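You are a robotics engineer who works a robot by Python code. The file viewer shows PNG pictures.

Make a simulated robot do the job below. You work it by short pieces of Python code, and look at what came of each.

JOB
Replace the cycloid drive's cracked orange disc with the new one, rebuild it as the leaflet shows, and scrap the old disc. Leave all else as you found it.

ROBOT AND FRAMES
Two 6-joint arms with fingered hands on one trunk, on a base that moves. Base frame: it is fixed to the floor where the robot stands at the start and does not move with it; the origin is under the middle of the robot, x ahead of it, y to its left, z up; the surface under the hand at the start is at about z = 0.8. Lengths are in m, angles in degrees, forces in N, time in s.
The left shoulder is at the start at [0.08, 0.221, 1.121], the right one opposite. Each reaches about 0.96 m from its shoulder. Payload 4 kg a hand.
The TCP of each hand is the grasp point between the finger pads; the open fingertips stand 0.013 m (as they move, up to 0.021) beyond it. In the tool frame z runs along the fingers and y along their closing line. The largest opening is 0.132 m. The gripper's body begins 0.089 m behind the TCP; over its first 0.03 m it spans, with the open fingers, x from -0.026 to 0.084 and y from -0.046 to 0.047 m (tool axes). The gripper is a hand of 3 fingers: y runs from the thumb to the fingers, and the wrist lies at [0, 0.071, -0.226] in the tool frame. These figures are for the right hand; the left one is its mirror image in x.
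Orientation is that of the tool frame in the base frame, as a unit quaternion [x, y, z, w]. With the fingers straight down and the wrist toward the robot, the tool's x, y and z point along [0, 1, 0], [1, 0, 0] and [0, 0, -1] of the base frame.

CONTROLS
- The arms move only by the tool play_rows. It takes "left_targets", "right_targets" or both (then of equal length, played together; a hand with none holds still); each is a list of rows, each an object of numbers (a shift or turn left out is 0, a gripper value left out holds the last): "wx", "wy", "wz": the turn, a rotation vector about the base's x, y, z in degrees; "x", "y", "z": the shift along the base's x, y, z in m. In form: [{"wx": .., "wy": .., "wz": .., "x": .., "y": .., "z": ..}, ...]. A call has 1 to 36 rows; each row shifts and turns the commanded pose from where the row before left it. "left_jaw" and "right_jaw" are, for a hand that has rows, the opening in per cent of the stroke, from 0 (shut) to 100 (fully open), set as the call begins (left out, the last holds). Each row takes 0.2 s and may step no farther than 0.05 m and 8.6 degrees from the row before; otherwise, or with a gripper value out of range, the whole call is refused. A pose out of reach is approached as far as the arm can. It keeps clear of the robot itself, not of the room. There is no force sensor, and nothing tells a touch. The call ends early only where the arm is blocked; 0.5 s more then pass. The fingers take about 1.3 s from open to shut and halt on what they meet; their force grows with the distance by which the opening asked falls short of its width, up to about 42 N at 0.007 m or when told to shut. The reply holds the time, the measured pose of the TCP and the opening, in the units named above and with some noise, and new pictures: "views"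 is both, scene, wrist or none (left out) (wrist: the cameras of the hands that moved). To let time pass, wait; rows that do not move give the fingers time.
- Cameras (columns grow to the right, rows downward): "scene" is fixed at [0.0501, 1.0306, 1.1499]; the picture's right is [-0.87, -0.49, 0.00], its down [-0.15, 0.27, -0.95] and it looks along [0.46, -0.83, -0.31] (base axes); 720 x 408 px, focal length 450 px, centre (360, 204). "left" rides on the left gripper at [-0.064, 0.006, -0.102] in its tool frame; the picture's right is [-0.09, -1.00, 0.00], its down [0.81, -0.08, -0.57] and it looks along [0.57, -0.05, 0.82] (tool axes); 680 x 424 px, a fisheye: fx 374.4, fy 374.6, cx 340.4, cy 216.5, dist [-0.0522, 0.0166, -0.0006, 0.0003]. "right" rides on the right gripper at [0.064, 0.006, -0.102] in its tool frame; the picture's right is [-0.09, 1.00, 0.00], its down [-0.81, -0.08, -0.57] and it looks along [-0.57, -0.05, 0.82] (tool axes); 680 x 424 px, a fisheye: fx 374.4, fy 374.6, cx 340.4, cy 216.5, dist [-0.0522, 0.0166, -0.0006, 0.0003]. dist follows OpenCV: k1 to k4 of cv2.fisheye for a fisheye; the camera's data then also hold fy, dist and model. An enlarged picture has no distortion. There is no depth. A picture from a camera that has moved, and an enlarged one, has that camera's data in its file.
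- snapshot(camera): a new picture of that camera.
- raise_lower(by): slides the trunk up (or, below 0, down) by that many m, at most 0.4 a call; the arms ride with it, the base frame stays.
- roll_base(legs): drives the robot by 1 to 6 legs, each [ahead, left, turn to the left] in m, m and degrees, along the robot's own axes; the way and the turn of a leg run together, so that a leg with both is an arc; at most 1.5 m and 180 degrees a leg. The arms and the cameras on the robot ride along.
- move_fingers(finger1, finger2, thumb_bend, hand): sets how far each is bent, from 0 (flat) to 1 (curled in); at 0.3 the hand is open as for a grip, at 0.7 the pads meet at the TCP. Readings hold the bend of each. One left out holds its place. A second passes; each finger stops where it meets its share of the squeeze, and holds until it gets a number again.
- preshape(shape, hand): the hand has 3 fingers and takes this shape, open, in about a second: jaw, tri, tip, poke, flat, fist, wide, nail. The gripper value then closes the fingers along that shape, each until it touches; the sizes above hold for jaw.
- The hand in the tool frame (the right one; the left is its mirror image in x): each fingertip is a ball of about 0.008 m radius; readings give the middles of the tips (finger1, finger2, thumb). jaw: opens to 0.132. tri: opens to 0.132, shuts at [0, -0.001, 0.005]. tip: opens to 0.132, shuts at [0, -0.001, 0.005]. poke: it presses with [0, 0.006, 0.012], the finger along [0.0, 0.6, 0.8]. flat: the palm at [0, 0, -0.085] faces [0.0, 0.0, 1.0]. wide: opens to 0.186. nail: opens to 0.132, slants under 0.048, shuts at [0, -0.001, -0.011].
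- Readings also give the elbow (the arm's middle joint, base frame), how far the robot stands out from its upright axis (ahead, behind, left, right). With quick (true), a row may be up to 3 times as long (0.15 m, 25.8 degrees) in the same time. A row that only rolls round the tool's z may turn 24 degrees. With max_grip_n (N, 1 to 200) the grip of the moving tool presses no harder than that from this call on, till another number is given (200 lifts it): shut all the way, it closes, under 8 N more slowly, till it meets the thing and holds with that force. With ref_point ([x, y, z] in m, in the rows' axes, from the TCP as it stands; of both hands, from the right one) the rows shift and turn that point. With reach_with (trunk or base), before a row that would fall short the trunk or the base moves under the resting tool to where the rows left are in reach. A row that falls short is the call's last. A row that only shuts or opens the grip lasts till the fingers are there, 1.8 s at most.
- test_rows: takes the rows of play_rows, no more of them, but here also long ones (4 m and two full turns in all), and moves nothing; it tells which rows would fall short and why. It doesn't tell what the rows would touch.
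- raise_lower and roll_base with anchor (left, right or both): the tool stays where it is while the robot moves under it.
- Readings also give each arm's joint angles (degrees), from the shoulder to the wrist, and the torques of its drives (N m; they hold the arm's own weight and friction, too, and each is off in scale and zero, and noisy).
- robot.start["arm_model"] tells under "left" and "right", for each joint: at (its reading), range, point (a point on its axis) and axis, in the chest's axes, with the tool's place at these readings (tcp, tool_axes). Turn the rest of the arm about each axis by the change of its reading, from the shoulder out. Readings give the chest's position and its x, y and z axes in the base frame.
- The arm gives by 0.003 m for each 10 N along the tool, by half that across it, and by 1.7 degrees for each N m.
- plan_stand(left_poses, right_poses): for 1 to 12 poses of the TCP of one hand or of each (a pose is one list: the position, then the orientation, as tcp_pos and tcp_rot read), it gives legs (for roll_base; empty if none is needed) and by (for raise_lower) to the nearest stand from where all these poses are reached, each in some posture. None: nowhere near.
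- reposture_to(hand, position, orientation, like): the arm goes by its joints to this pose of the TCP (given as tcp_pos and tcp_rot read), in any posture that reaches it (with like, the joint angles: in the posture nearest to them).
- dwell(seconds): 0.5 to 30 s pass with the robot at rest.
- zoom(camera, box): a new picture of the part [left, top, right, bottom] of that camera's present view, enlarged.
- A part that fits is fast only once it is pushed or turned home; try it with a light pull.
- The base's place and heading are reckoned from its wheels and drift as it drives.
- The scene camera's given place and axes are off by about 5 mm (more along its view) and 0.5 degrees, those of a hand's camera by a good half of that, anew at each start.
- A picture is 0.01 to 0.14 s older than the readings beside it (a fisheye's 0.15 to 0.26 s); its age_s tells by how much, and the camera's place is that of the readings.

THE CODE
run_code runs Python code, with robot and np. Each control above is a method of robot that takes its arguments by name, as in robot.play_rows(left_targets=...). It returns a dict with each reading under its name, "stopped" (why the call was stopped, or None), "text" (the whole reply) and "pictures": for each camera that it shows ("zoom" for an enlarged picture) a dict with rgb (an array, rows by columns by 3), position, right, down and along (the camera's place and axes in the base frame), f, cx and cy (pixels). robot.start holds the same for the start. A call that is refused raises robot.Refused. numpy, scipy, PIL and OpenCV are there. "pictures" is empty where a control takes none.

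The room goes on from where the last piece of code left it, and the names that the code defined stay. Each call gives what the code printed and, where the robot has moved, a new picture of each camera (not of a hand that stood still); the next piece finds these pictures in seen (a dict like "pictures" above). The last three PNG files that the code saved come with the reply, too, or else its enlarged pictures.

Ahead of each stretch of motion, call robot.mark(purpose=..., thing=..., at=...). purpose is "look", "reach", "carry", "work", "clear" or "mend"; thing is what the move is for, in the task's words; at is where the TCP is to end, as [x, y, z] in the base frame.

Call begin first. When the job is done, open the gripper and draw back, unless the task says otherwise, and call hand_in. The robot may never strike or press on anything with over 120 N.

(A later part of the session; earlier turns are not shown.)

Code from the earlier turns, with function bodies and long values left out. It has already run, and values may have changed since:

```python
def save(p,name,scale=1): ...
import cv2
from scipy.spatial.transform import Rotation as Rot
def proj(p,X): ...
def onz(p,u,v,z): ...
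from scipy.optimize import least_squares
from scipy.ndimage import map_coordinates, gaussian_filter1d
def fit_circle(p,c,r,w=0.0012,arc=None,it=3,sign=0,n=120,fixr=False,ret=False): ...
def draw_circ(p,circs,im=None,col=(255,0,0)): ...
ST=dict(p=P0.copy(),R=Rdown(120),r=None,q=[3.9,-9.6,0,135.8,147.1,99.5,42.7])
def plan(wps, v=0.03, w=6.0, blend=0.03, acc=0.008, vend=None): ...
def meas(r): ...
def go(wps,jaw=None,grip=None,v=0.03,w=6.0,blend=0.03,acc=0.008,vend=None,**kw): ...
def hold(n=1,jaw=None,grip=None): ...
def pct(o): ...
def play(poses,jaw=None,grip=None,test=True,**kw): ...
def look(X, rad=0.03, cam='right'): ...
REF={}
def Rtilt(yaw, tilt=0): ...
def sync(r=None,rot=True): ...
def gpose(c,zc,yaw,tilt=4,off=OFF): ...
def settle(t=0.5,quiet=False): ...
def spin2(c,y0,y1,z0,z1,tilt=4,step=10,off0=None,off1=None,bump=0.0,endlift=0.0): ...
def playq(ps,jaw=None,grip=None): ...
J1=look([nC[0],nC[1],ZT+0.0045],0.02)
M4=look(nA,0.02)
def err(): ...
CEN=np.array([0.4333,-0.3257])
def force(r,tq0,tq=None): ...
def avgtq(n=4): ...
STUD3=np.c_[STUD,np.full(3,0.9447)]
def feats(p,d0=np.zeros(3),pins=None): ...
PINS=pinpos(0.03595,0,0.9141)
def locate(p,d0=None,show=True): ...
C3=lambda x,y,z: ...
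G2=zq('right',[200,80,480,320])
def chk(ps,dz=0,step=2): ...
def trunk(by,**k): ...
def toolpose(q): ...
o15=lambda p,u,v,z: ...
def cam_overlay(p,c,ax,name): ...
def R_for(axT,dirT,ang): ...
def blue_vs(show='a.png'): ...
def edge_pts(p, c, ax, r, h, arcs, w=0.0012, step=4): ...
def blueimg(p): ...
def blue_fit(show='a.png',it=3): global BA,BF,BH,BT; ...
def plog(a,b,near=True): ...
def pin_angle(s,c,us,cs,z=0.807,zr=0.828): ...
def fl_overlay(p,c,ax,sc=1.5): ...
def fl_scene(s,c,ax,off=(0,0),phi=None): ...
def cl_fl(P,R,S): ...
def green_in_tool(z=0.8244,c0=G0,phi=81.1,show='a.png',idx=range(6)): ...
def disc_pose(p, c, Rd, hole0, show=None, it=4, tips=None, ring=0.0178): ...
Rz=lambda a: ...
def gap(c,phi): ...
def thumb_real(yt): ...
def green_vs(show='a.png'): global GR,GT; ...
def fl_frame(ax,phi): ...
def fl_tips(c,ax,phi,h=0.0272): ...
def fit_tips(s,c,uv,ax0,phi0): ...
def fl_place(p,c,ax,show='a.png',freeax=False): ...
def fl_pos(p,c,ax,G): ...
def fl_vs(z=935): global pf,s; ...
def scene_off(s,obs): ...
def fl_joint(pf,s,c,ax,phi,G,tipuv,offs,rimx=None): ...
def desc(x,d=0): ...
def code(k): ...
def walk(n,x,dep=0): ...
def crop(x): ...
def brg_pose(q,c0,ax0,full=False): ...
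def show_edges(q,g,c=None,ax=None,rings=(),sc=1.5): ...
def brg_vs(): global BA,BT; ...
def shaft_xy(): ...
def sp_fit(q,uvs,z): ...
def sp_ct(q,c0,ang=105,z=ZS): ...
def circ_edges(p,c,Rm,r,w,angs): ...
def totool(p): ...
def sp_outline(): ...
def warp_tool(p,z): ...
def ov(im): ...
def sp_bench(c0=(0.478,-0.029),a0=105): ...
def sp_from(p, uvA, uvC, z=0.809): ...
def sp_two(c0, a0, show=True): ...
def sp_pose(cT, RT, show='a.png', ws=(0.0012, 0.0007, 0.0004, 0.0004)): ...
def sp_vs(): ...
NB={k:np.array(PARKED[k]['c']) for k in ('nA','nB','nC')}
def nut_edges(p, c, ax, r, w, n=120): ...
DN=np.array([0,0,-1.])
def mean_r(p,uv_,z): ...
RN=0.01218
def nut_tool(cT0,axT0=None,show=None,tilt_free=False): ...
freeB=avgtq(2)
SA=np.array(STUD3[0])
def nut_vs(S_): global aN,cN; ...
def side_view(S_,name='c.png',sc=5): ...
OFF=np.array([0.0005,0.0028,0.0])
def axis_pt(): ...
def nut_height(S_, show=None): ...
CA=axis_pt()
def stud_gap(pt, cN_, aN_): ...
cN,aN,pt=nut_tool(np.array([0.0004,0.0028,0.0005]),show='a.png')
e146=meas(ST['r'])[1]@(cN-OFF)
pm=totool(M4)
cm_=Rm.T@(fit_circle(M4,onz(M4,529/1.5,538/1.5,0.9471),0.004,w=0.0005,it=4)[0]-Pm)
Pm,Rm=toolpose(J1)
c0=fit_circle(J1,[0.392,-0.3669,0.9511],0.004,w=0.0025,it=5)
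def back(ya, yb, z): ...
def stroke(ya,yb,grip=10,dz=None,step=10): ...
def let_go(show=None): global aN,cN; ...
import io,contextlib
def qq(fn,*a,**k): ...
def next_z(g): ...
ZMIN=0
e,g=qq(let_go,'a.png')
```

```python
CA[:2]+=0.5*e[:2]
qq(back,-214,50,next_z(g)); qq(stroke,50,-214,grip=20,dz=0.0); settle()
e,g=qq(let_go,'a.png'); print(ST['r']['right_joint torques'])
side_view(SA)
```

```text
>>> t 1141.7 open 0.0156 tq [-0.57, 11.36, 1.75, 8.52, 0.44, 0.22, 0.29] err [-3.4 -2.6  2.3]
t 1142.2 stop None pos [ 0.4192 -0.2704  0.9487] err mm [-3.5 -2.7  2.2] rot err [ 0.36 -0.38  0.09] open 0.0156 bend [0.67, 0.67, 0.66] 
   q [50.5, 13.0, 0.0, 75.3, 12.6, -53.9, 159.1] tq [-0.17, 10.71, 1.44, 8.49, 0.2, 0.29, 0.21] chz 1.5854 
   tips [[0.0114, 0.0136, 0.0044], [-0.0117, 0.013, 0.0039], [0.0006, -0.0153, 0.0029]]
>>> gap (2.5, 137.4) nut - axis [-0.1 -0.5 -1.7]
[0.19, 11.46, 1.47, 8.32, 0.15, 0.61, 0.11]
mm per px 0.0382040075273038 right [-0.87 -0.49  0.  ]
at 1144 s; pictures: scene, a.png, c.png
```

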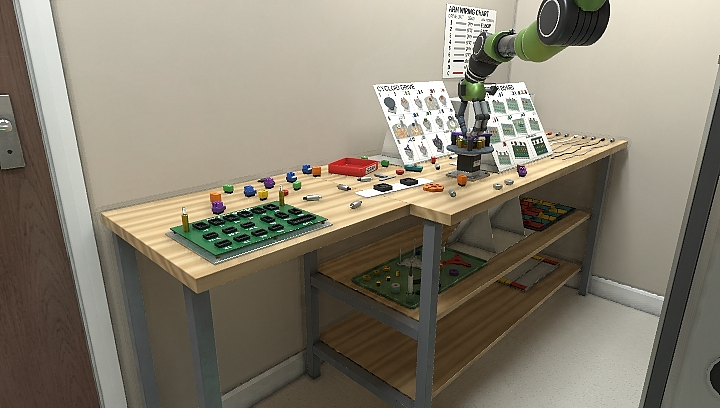

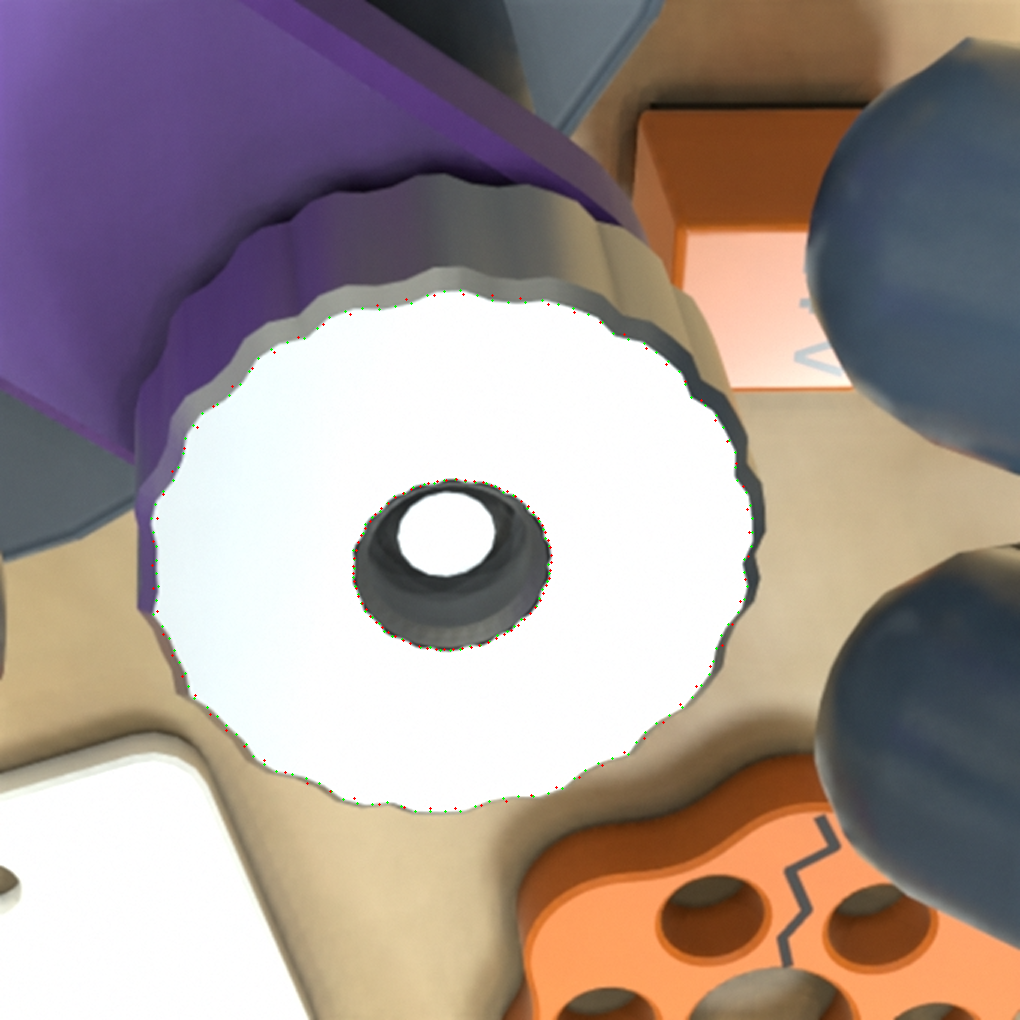

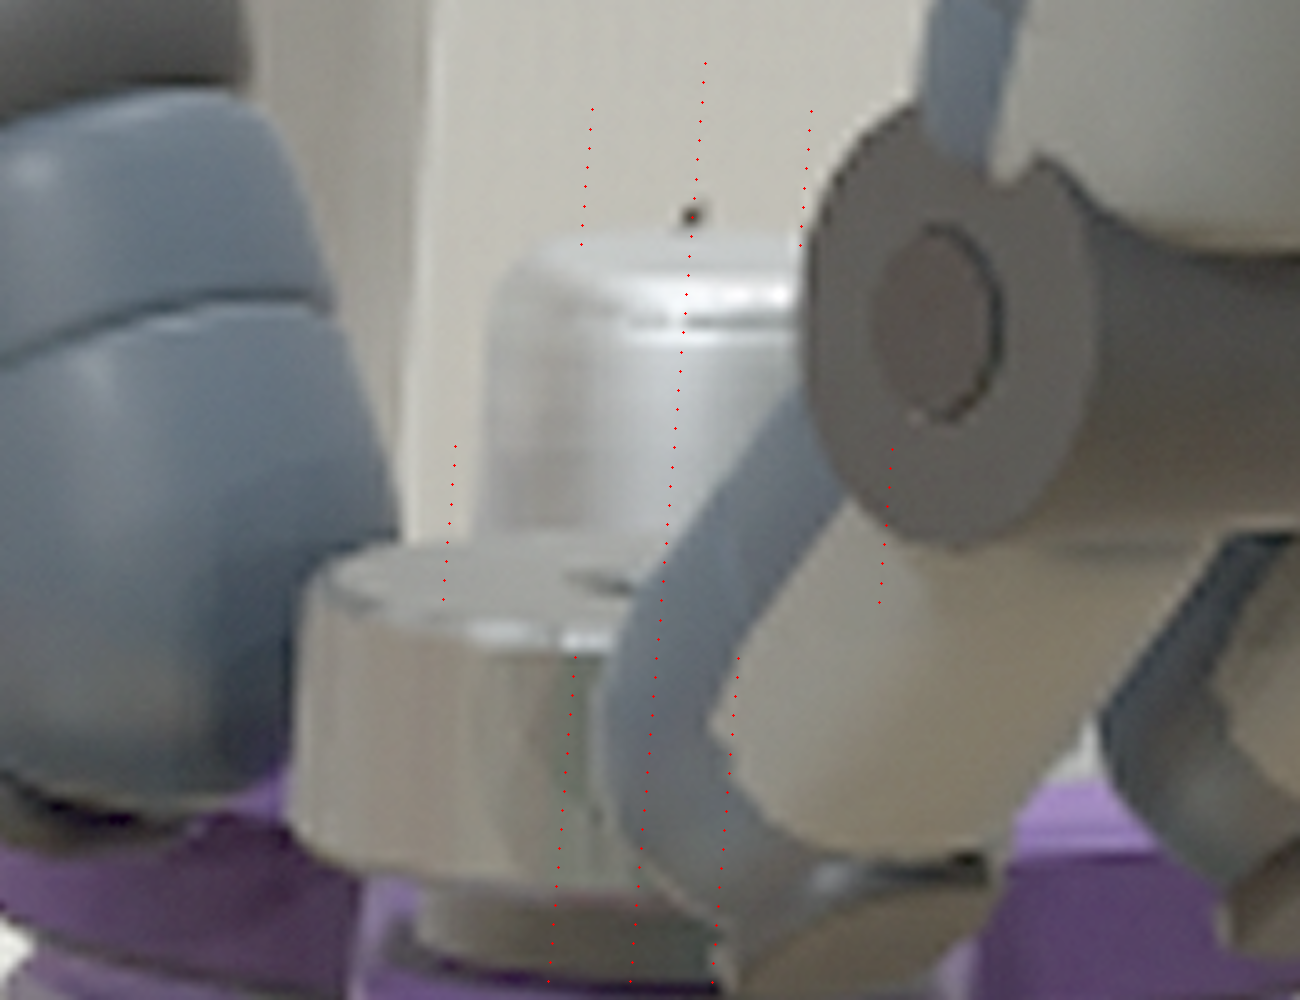

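```python
def gap_old(p,guess):
    Pm,Rm=toolpose(p); c0=fit_circle(p,guess,0.00404,w=0.0012,it=5,sign=1); 
    return stud_gap(totool(p),Rm.T@(c0[0]-Pm),Rm.T@DN),c0
ims=[]
for nm,p_,gs in (('A first',REF['nA']['open'],None),('C first',G2,None),('M4',M4,None)):
    ims.append(cv2.resize(p_['rgb'],(510,510)))
q=look(meas(ST['r'])[0]+meas(ST['r'])[1]@cN,0.02); ims.append(cv2.resize(q['rgb'],(510,510)))
save(np.vstack([np.hstack(ims[:2]),np.hstack(ims[2:])]),'a.png',1.3)
for nm in ('G1','G2','G3','H1','M1','C1','C2','D1'):
    if nm in globals() and isinstance(globals()[nm],dict): print(nm,np.round(globals()[nm]['position'],3))
```

```text
G1 [ 0.388 -0.281  1.03 ]
G2 [ 0.386 -0.282  1.03 ]
G3 [ 0.384 -0.282  1.03 ]
H1 [ 0.379 -0.288  1.079]
M1 [ 0.401 -0.206  1.076]
C1 [ 0.381 -0.316  1.049]
C2 [ 0.382 -0.317  1.048]
D1 [ 0.358 -0.271  1.047]
at 1144 s; pictures: a.png
```

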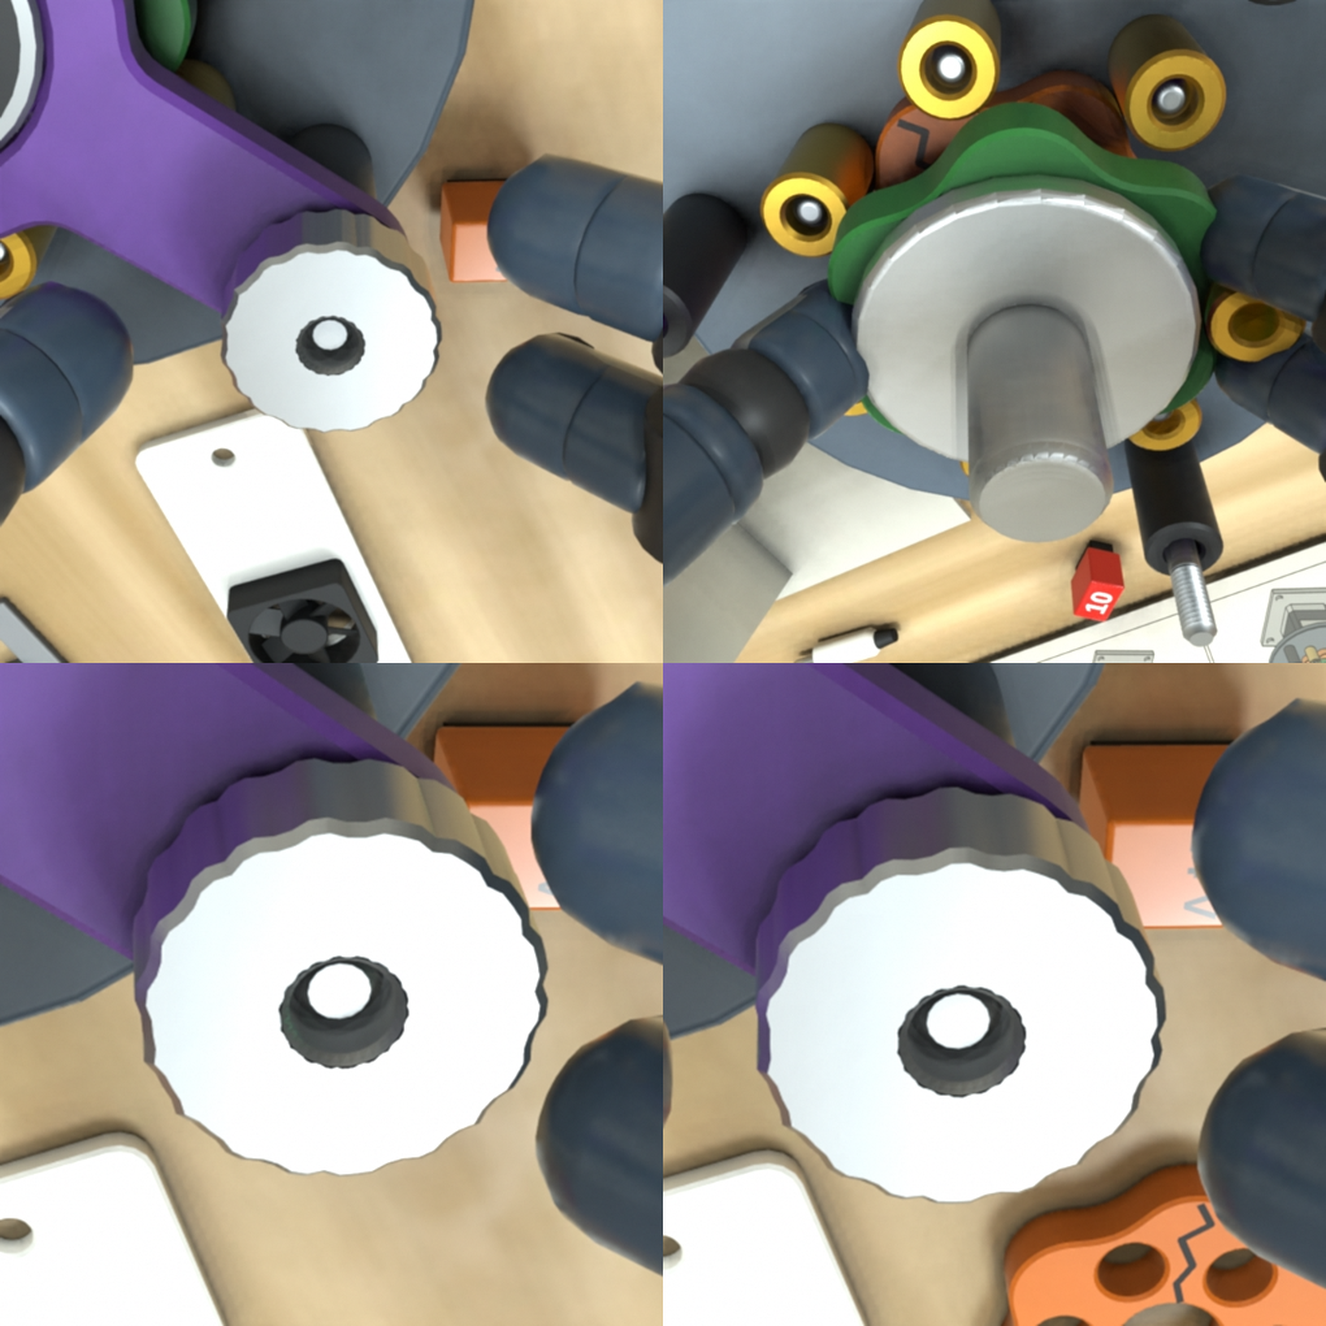

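```python
def knurl_prof(p,c):
    # radius of the top face's outline against the azimuth in the base frame
    th=np.radians(np.arange(0,360,1.0)); rr=RN+np.linspace(-0.00055,0.00055,45); img=p['rgb'].astype(float).mean(2)
    X=np.stack([c[0]+np.outer(np.cos(th),rr),c[1]+np.outer(np.sin(th),rr),np.full((360,45),c[2])],-1); uv_=proj(p,X.reshape(-1,3))
    I=map_coordinates(img,[uv_[:,1],uv_[:,0]],order=1,mode='nearest').reshape(360,45); g=np.abs(gaussian_filter1d(I,1.2,axis=1,order=1))
    r=rr[g.argmax(1)]*1e3; return r-gaussian_filter1d(r,20,mode='wrap')
def turn_between(a,b):
    cc=np.array([np.dot(np.roll(a,k),b) for k in range(360)])/np.linalg.norm(a)/np.linalg.norm(b); pk=[k for k in range(360) if cc[k]>=cc[k-1] and cc[k]>=cc[(k+1)%360]]
    return [(k,round(cc[k],2)) for k in sorted(pk,key=lambda k:-cc[k])[:3]]
PR={}
for nm,p_,(u,v) in (('first',REF['nA']['open'],(330*680/663,346*680/663)),('M4',M4,(529/1.5,538/1.5)),('now',q,(298*680/663,378*680/663))):
    c0=fit_circle(p_,onz(p_,u,v,0.9471),0.00404,w=0.0005,it=4); Pm,Rm=toolpose(p_)
    c1=p_['position']+(c0[0]-p_['position'])*RN/mean_r(p_,nut_edges(p_,c0[0],DN,RN,0.0006),0.9471)[2]
    print(nm,stud_gap(totool(p_),Rm.T@(c1-Pm),Rm.T@DN),round(c0[1],5),c0[2]); PR[nm]=knurl_prof(p_,c1)
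print('first->M4',turn_between(PR['first'],PR['M4'])); print('M4->now',turn_between(PR['M4'],PR['now'])); print('first->now',turn_between(PR['first'],PR['now']))
```

```text
first (2.5, 78.9) 0.004 0.9583333333333334
M4 (2.65, 132.2) 0.00404 0.9666666666666667
now (2.45, 136.3) 0.00405 1.0
first->M4 [(51, 0.95), (31, 0.65), (151, 0.6)]
M4->now [(353, 0.99), (13, 0.64), (333, 0.64)]
first->now [(44, 0.96), (24, 0.64), (144, 0.6)]
at 1144 s; pictures: none, as the robot has not moved
```

```python
robot.mark(purpose='clear',thing='first nut',at=[float(SA[0]),float(SA[1]),0.985])
z0=axis_pt()[2]
ps=spin2(CA,-214,110,z0,z0,step=17,off0=OFF,off1=OFF); n=len(ps); m=int(n*0.68)
ps=[(P+[0,0,0.038*(0.5-0.5*np.cos(np.pi*max(0,i-m+1)/(n-m)))],R) for i,(P,R) in enumerate(ps)]
playq(ps)
P,R=gpose(np.r_[NB['nB'][:2]+[0.002,0.07+0.001],0],0.883,108,off=OFF)
robot.mark(purpose='reach',thing='second nut',at=[float(NB['nB'][0]),float(NB['nB'][1]),0.817])
ps=plan([((0.36,-0.20,0.985),None),(P+[0.003,0,0.05],R),(P,R)],v=0.035,acc=0.008,vend=0.006,blend=0.04); print(chk(ps))
play(ps,jaw=pct(0.038))
e0=err()
r=robot.roll_base(legs=[[0,-0.07,0]]); print(r['robot x, y, heading'],r['stopped']); sync(r); print(ST['p'])
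trunk(-0.044); settle()
q=look(meas(ST['r'])[0]-[0,0,0.024],0.035); save(q,'a.png',1.5)
```

```text
t 1148.8 stop None pos [ 0.4187 -0.271   0.9887] err mm [-2.8 -2.   4.2] rot err [-0.15 -0.04  0.06] open 0.0348 bend [0.6, 0.6, 0.6] 
   q [46.3, 12.6, 0.0, 82.3, -15.2, -62.0, -153.4] tq [0.59, 11.89, 1.58, 8.45, -0.08, 0.69, 0.06] chz 1.5854 
   tips [[0.012, 0.0251, 0.0052], [-0.0131, 0.0257, 0.0053], [0.0002, -0.0258, 0.0041]]
[(82, -61, 0.0), (88, -63, 0.0), (97, -63, 0.0), (99, -59, 0.0), (94, -53, 0.0), (89, -49, 0.0), (89, -49, 0.0)]
t 1152.2 stop None pos [ 0.3149 -0.1552  0.8848] err mm [-2.7 -2.4  2. ] rot err [ 0.22 -0.25 -0.05] open 0.0385 bend [0.59, 0.59, 0.58] 
   q [45.5, -9.2, 0.0, 89.9, -19.6, -49.3, -144.8] tq [-0.03, 4.32, 1.47, 8.03, -0.14, 0.62, 0.06] chz 1.5857 
   tips [[0.0123, 0.0269, 0.0052], [-0.0121, 0.0266, 0.0045], [0.0002, -0.0283, 0.0038]]
[0.0001, 0.265, -0.4] None
[ 0.3128 -0.2288  0.8849]
t 1155.3 stop None pos [ 0.3126 -0.2288  0.8406] err mm [-0.2  0.  -0.3] rot err [-0.1  -0.13 -0.13] open 0.0385 bend [0.59, 0.59, 0.58] 
   q [45.6, -9.1, 0.0, 89.8, -19.5, -49.3, -144.9] tq [-0.02, 4.17, 1.55, 7.78, -0.26, 0.65, 0.11] chz 1.5421 
   tips [[0.0123, 0.0269, 0.0052], [-0.0121, 0.0266, 0.0045], [0.0002, -0.0283, 0.0038]]
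t 1155.8 stop None pos [ 0.3131 -0.2286  0.8406] err mm [ 0.3  0.2 -0.3] rot err [-0.11 -0.02  0.  ] open 0.0385 bend [0.59, 0.59, 0.58] 
   q [45.5, -9.0, 0.0, 89.8, -19.6, -49.3, -144.9] tq [0.36, 3.47, 1.52, 8.34, -0.18, 0.58, 0.02] chz 1.542 
   tips [[0.0123, 0.0269, 0.0052], [-0.0121, 0.0266, 0.0045], [0.0002, -0.0283, 0.0038]]
at 1156 s; pictures: scene, right, left, a.png
```

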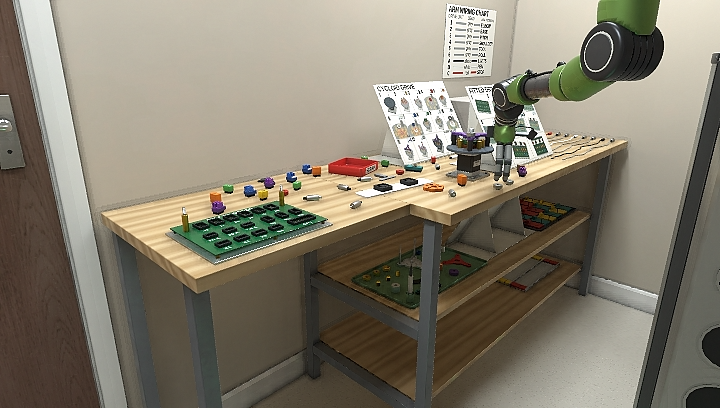

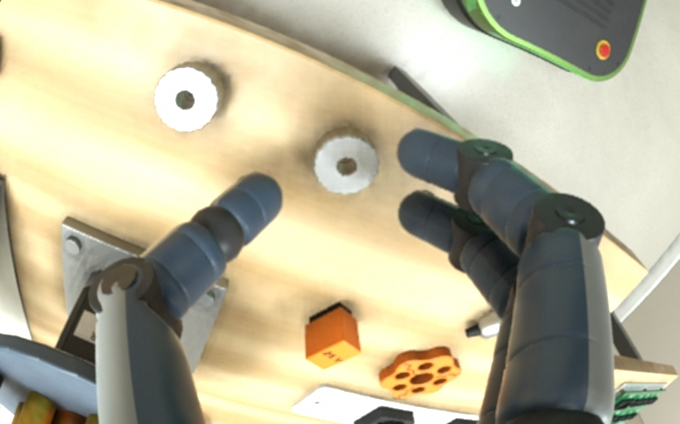

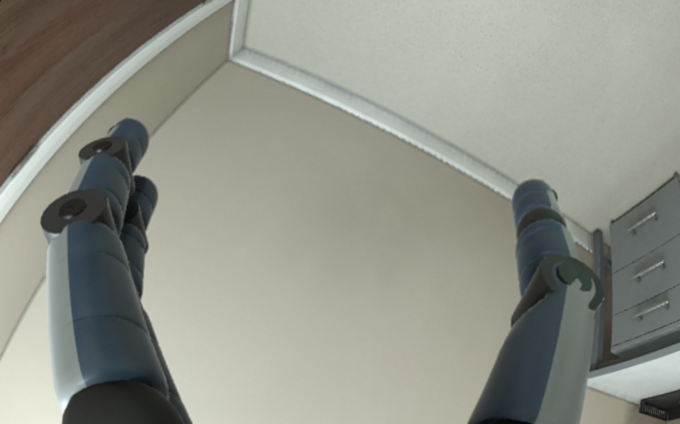

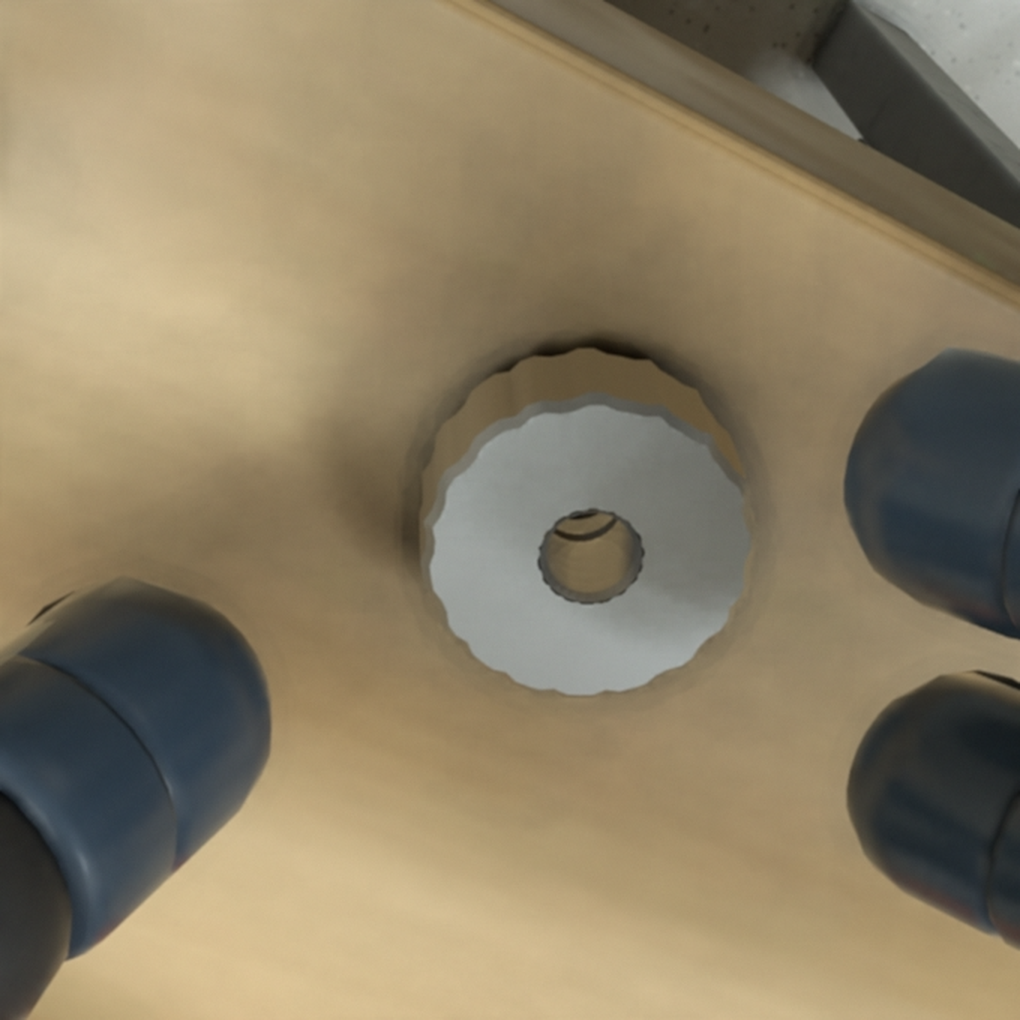

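```python
def pick_nut(c_guess,name,S_):
    global cN,aN,freeB
    P0,R0=meas(ST['r']); cN,aN,_=nut_tool(R0.T@(c_guess-P0))
    d=R0@(cN-np.array([0.0004,0.0024,0.0017])); print('>>> shift',(d*1e3).round(1))
    assert np.abs(d[:2]).max()<0.01 and -0.032<d[2]<-0.015
    freeB=avgtq(2)
    go([(ST['p']+[d[0],d[1],d[2]*0.35],None),(ST['p']+d,None)],v=0.007,acc=0.003,vend=0.002); print('>>>',force(ST['r'],freeB)[0])
    hold(1,jaw=0,grip=8); print('>>>',force(ST['r'],freeB)[0],ST['r']['right_opening'])
    robot.mark(purpose='carry',thing=name,at=[float(S_[0]),float(S_[1]),0.951])
    go([(ST['p']+[0,0,0.02],None)],v=0.007,acc=0.003); settle()
    cN,aN,_=nut_tool(np.array([0.0004,0.0028,0.0012]),show='a.png',tilt_free=True)
P,R=toolpose(q); P0,R0=meas(ST['r']); cg=P0+R0@(R.T@(onz(q,591/1.5,556/1.5,0.815)-P))
SB=np.array(STUD3[1])
pick_nut(cg,'second nut',SB)
```

```text
nut in tool [-3.03  2.79 27.01] axis [ 0.005 -0.072  0.997] in base [-0.  0. -1.] rms 0.10
>>> shift [  2.7   3.2 -25.2]
t 1159.2 stop None pos [ 0.3156 -0.2249  0.8163] err mm [0.1 0.7 0.6] rot err [-0.11 -0.02  0.  ] open 0.0385 bend [0.59, 0.59, 0.58] 
   q [44.7, -7.9, 0.0, 84.3, -21.5, -45.6, -141.8] tq [0.33, 4.67, 1.33, 7.24, -0.09, 0.57, 0.05] chz 1.542 
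   tips [[0.0123, 0.0269, 0.0052], [-0.0121, 0.0266, 0.0045], [0.0002, -0.0283, 0.0038]]
>>> [-0.2  0.3  1. ]
t 1161.0 stop None pos [ 0.3155 -0.2249  0.8161] err mm [-0.   0.7  0.4] rot err [-0.11 -0.02  0.  ] open 0.0196 bend [0.65, 0.65, 0.64] 
   q [44.7, -7.8, 0.0, 84.3, -21.5, -45.6, -141.8] tq [0.1, 4.12, 1.57, 8.05, -0.17, 0.58, 0.1] chz 1.542 
   tips [[0.0113, 0.0172, 0.0042], [-0.0112, 0.0165, 0.005], [-0.0002, -0.0179, 0.0029]]
>>> [ 0.  -0.2 -1.1] 0.0196
t 1162.4 stop None pos [ 0.3148 -0.225   0.8364] err mm [-0.7  0.6  0.7] rot err [-0.11 -0.02  0.  ] open 0.02 bend [0.65, 0.65, 0.64] 
   q [44.9, -8.8, 0.0, 88.7, -20.3, -48.7, -143.6] tq [-0.43, 3.79, 1.65, 8.21, -0.18, 0.54, 0.06] chz 1.542 
   tips [[0.0121, 0.0155, 0.0045], [-0.0112, 0.0165, 0.005], [-0.0002, -0.0179, 0.0029]]
t 1162.9 stop None pos [ 0.3148 -0.2249  0.8364] err mm [-0.7  0.7  0.7] rot err [-0.11 -0.02  0.  ] open 0.02 bend [0.65, 0.65, 0.64] 
   q [44.8, -8.8, 0.0, 88.7, -20.3, -48.7, -143.6] tq [-0.06, 4.12, 1.27, 7.86, -0.17, 0.55, 0.08] chz 1.542 
   tips [[0.0121, 0.0155, 0.0045], [-0.0112, 0.0165, 0.005], [-0.0002, -0.0179, 0.0029]]
nut in tool [-0.21  1.64  2.18] axis [-0.012 -0.066  0.998] in base [ 0.014  0.011 -1.   ] rms 0.10
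at 1163 s; pictures: scene, right, a.png
```

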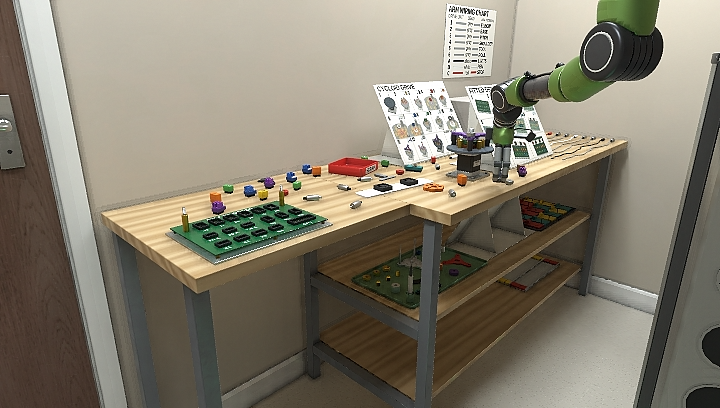

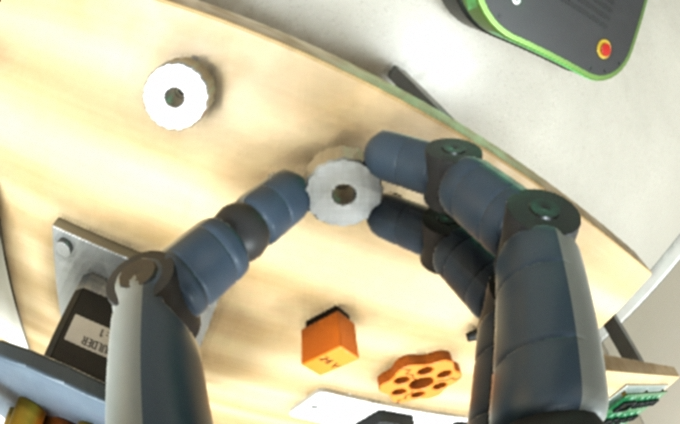

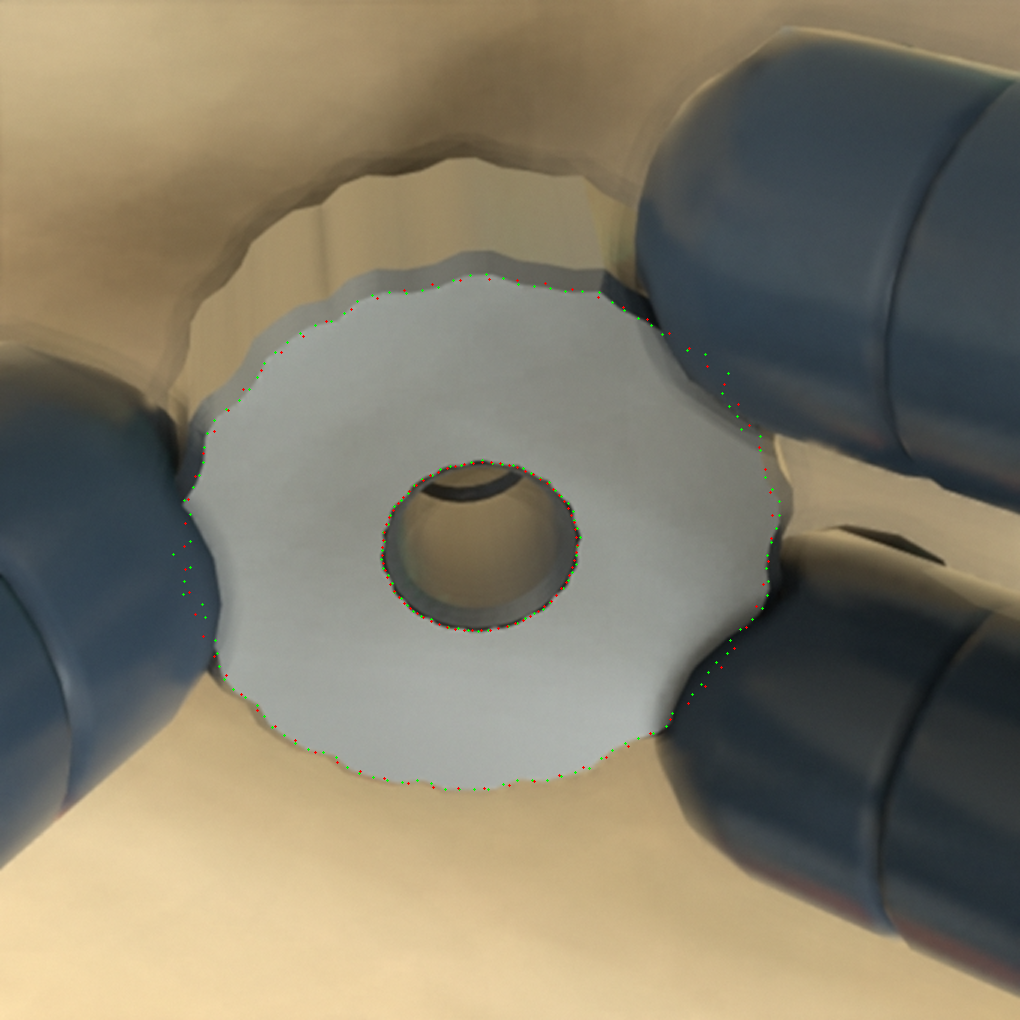

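```python
Rn=Rtilt(120,4)
tg=np.r_[SB[:2],0.9635]-Rn@cN+[0.001,0.0005,0]
P=ST['p'].copy()
ps=plan([(np.r_[P[:2]+[0.008,-0.005],0.99],Rn),(np.r_[tg[:2],0.99],Rn),(tg,Rn)],v=0.03,acc=0.007,vend=0.004,blend=0.035)
print(len(ps),chk(ps))
play(ps); settle()
def locate2(p):
    # first find the shaft's top, then the roller pins
    best=None
    for dx in (-2,0,2):
        for dy in (-3,0,3):
            d0=np.array([dx,dy,0])/1e3; f=feats(p,d0,PINS)
            if best is None or len(f)>best[0]: best=(len(f),d0)
    return locate(p,best[1])
def nut_vs(S_):
    global cN,aN
    cN,aN,_=nut_tool(cN,aN,tilt_free=True)
    p=look(C3(0,0,930),0.07); d=locate2(p); P,R=toolpose(p); c=P+R@cN-d; b=c+R@aN*0.0135
    print('nut bottom - stud top',((b-S_)*1e3).round(2),'top z',c[2].round(4)); return p,b
p,b=nut_vs(SB); save(p,'a.png',1.5)
side_view(SB)
```

```text
19 [(89, -49, 0.0), (94, -52, 0.0), (104, -60, 0.0), (112, -67, 0.0), (108, -70, 0.0), (98, -69, 0.0), (88, -67, 0.0), (79, -65, 0.0), (75, -62, 0.0), (73, -60, 0.0), (73, -60, 0.0)]
t 1167.6 stop None pos [ 0.4908 -0.3414  0.9656] err mm [-1.2  0.6  0. ] rot err [-0.19 -0.05 -0.09] open 0.02 bend [0.65, 0.65, 0.64] 
   q [41.1, 20.8, 0.0, 74.5, -12.3, -61.0, -158.8] tq [-0.68, 13.75, 1.47, 8.59, -0.23, 0.55, 0.11] chz 1.5403 
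   tips [[0.0121, 0.0155, 0.0045], [-0.0112, 0.0165, 0.005], [-0.0002, -0.0179, 0.0029]]
t 1168.1 stop None pos [ 0.4929 -0.3412  0.9655] err mm [ 0.9  0.8 -0.1] rot err [-0.11  0.09 -0.06] open 0.02 bend [0.65, 0.65, 0.64] 
   q [41.0, 20.8, 0.0, 74.5, -12.4, -61.1, -158.7] tq [-0.07, 14.56, 1.36, 8.79, -0.16, 0.66, 0.06] chz 1.5403 
   tips [[0.0121, 0.0155, 0.0045], [-0.0112, 0.0165, 0.005], [-0.0002, -0.0179, 0.0029]]
nut in tool [-0.06  1.6   1.96] axis [-0.013 -0.075  0.997] in base [ 0.012 -0.    -1.   ] rms 0.09
locate [-2.34 -1.18 -1.87] ['p1', 'p3', 'p5', 's1'] rms 0.59
nut bottom - stud top [4.45 2.93 7.85] top z 0.966
mm per px 0.04067139097989236 right [-0.87 -0.49  0.  ]
at 1168 s; pictures: scene, right, a.png, c.png
```

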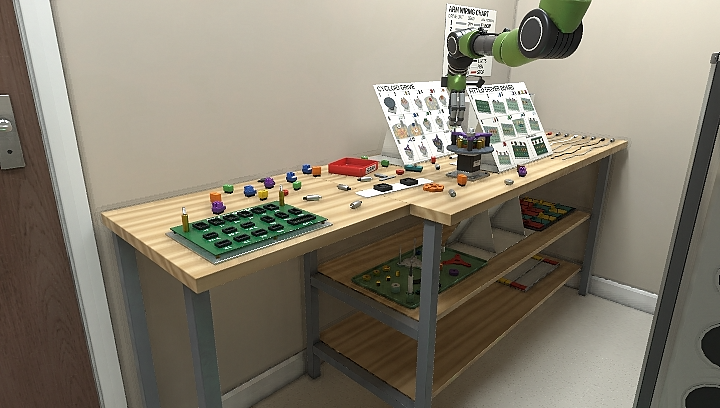

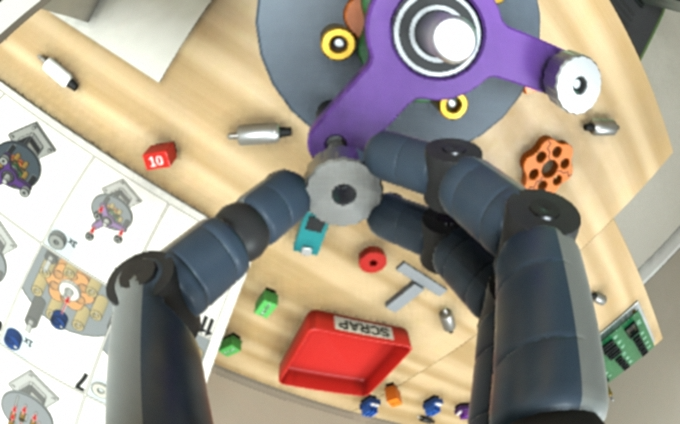

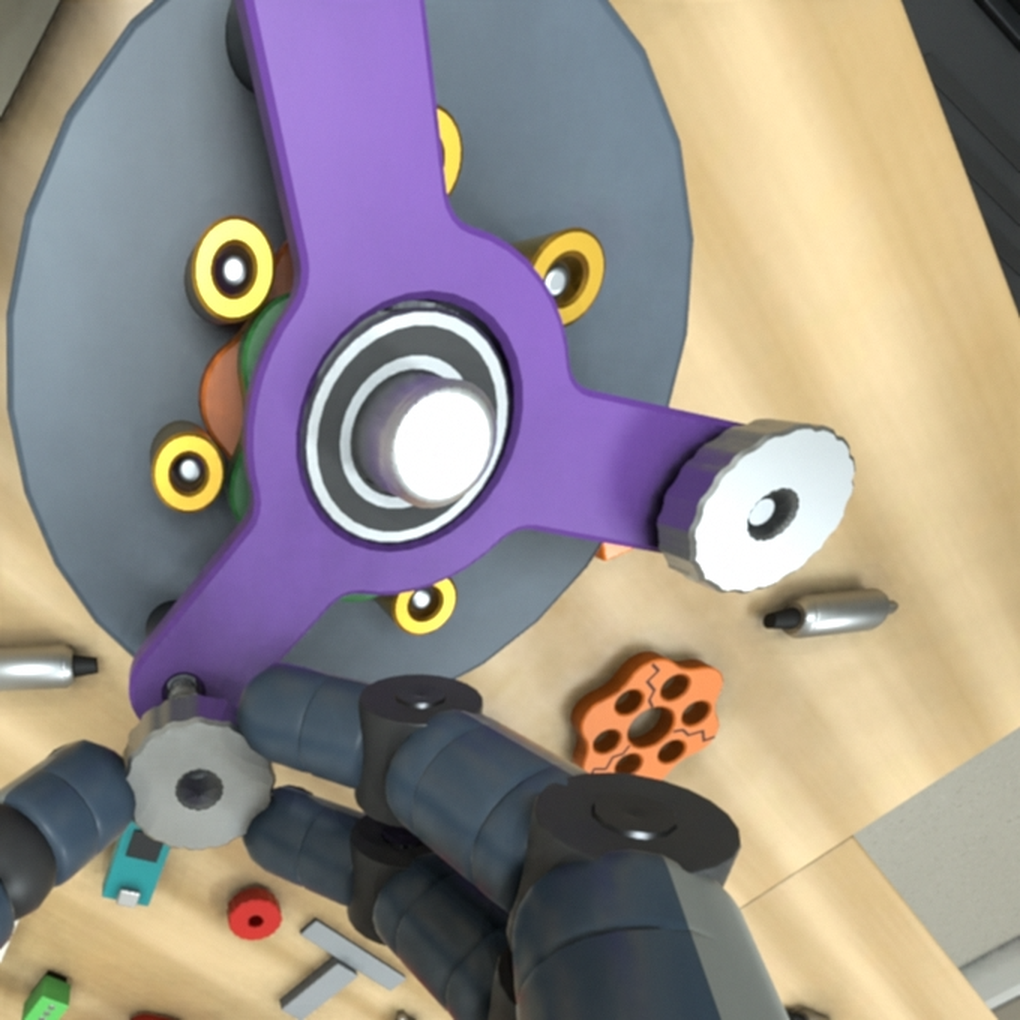

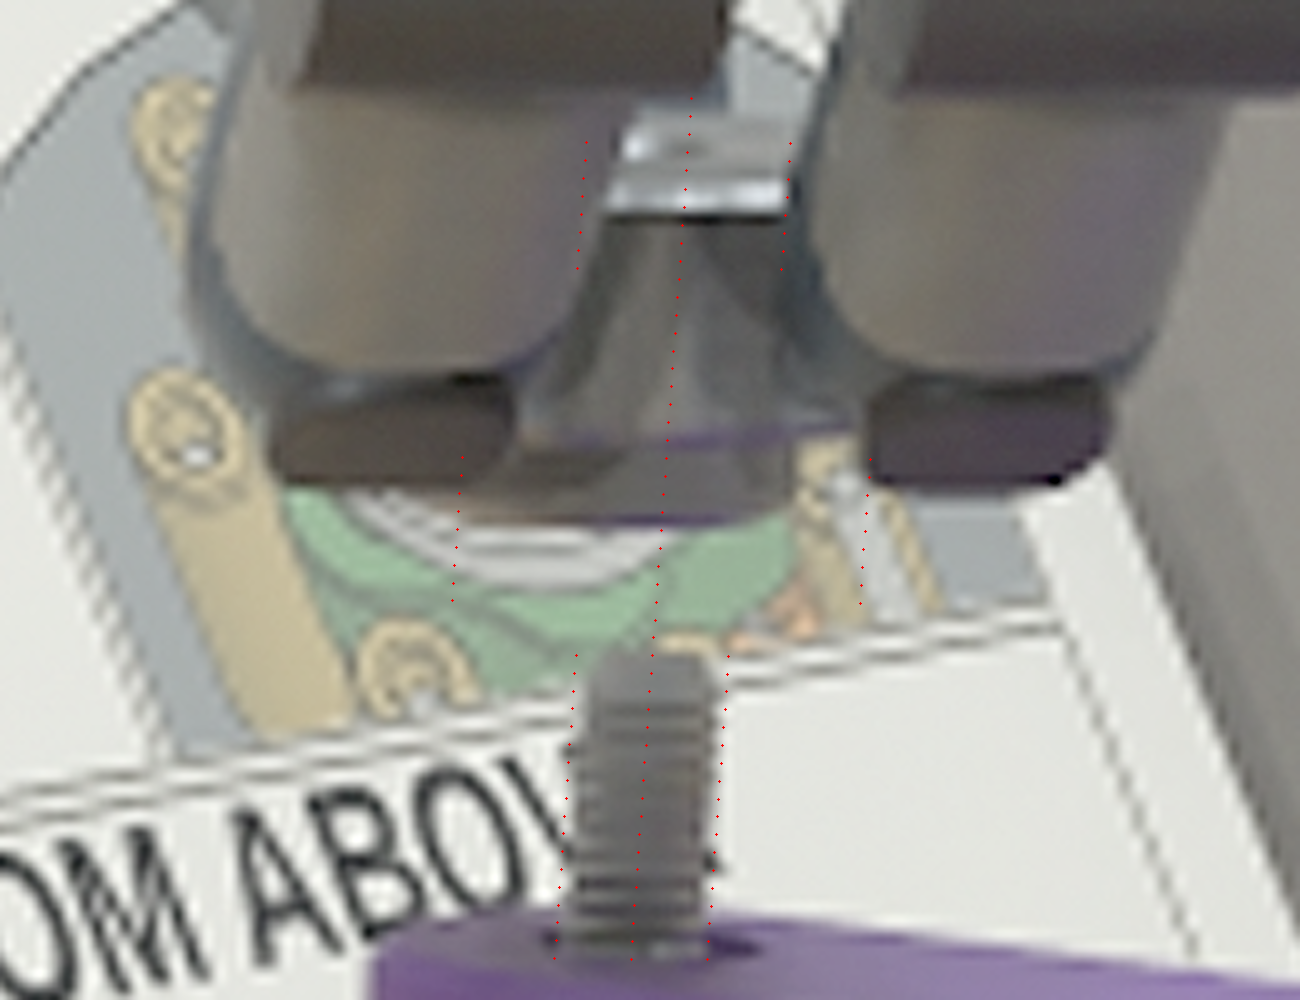

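```python
def refine(p,pts):
    # pts: (3D point, pixel in the 1.5x picture, radius); returns the drive's offset
    ob_=[]
    for X,(u,v),r_ in pts:
        c=fit_circle(p,onz(p,u/1.5,v/1.5,X[2]),r_,w=0.0008,it=4,sign=-1); ob_.append((np.array(X),proj(p,c[0])[0])); print(round(c[1]*1e3,2),round(c[2],2),end=' | ')
    def res(x):
        Rr=Rot.from_euler('z',x[3],degrees=True).as_matrix(); C=np.r_[CEN,0]
        return np.r_[np.concatenate([(proj(p,Rr@(X-C)+C+x[:3]/1e3)[0]-uv_)*np.linalg.norm(X-p['position'])/p['f']*1e3 for X,uv_ in ob_]),x[2]*0.1,x[3]*0.5]
    s=least_squares(res,np.zeros(4)); print('d',s.x.round(2),'rms',np.sqrt(np.mean(s.fun**2)).round(2)); return s.x
x=refine(p,[(PINS[6],(233,270),0.0013),(PINS[5],(189,468),0.0013),(PINS[3],(421,600),0.0013),(STUD3[0],(762,512),0.002)])
P,R=toolpose(p); c=P+R@cN; b=c+R@aN*0.0135; print('nut bottom - stud',((b-SB-x[:3]/1e3)*1e3).round(2))
q=look(SB+x[:3]/1e3-[0,0,0.004],0.022); P2,R2=toolpose(q)
im=o15(q) if False else np.ascontiguousarray(cv2.resize(q['rgb'],None,fx=1.5,fy=1.5))
S2=P2+R2@(R.T@(SB+x[:3]/1e3-P)); t=np.linspace(0,2*np.pi,40)
for r_,dz in ((0.003,-0.0117),(0.00445,-0.0117),(0.003,-0.004)):
    for u,v in proj(q,S2+np.c_[r_*np.cos(t),r_*np.sin(t),np.full(40,dz)]): cv2.circle(im,(int(u*1.5+.7),int(v*1.5+.7)),1,(255,0,0),-1)
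save(im,'a.png')
```

```text
1.52 0.87 | 1.58 0.82 | 1.71 0.68 | 2.05 1.0 | d [-1.02 -0.68  0.89  0.12] rms 0.07
nut bottom - stud [3.14 2.43 5.1 ]
at 1168 s; pictures: a.png
```

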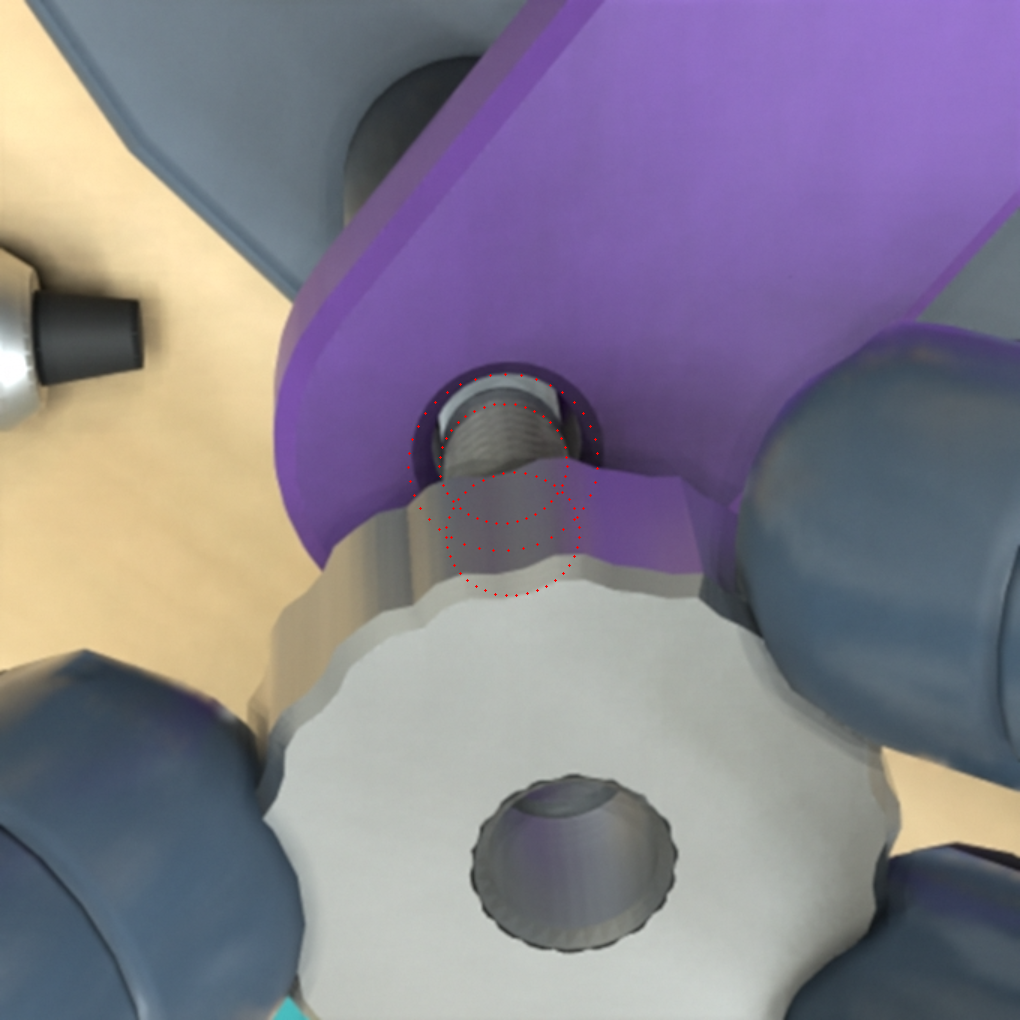

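```python
go([(ST['p']+[-0.0022,-0.0019,-0.0035],None)],v=0.002,acc=0.002); settle()
side_view(SB)
cN,aN,_=nut_tool(cN,aN,tilt_free=True)
def stud_foot(S_,d0,name='a.png'):
    # stud's place from the spider's hole rim (far half is hidden), in the tool frame
    q=look(S_+d0-[0,0,0.006],0.022); P2,R2=toolpose(q); az=np.degrees(np.arctan2(*(q['position']-S_)[1::-1]))
    c,r_,i_=fit_circle(q,S_+d0-[0,0,0.0117],0.00445,w=0.0015,arc=[(az-75,az+75)],it=4,fixr=True)
    b=P2+R2@(cN+aN*0.0135); e=b-c; print('nut - hole',(e*1e3).round(2),'in tool',(R2.T@np.r_[e[:2],0]*1e3).round(2),i_); save(draw_circ(q,[(c,r_)]),name,1.5); return e
e=stud_foot(SB,x[:3]/1e3)
```

```text
t 1169.1 stop None pos [ 0.4897 -0.3437  0.9619] err mm [-0.1  0.2 -0.2] rot err [-0.11  0.09 -0.06] open 0.02 bend [0.65, 0.65, 0.64] 
   q [41.4, 20.7, 0.0, 74.0, -12.2, -60.4, -159.0] tq [-0.21, 14.14, 1.54, 8.43, -0.11, 0.71, 0.09] chz 1.5403 
   tips [[0.0121, 0.0155, 0.0045], [-0.0112, 0.0165, 0.005], [-0.0002, -0.0179, 0.0029]]
t 1169.6 stop None pos [ 0.4897 -0.3437  0.962 ] err mm [-0.1  0.2 -0.1] rot err [-0.33  0.03 -0.2 ] open 0.02 bend [0.65, 0.65, 0.64] 
   q [41.4, 20.7, 0.0, 74.0, -12.2, -60.4, -159.0] tq [0.06, 14.11, 1.39, 8.42, -0.12, 0.67, 0.08] chz 1.5403 
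   tips [[0.0121, 0.0155, 0.0045], [-0.0112, 0.0165, 0.005], [-0.0002, -0.0179, 0.0029]]
mm per px 0.04067139097989236 right [-0.87 -0.49  0.  ]
nut in tool [-0.53  1.62  2.7 ] axis [-0.026 -0.06   0.998] in base [ 0.017  0.015 -1.   ] rms 0.08
nut - hole [-0.18  2.73 12.86] in tool [-1.21  2.44  0.16] 0.9
at 1170 s; pictures: scene, right, c.png, a.png
```

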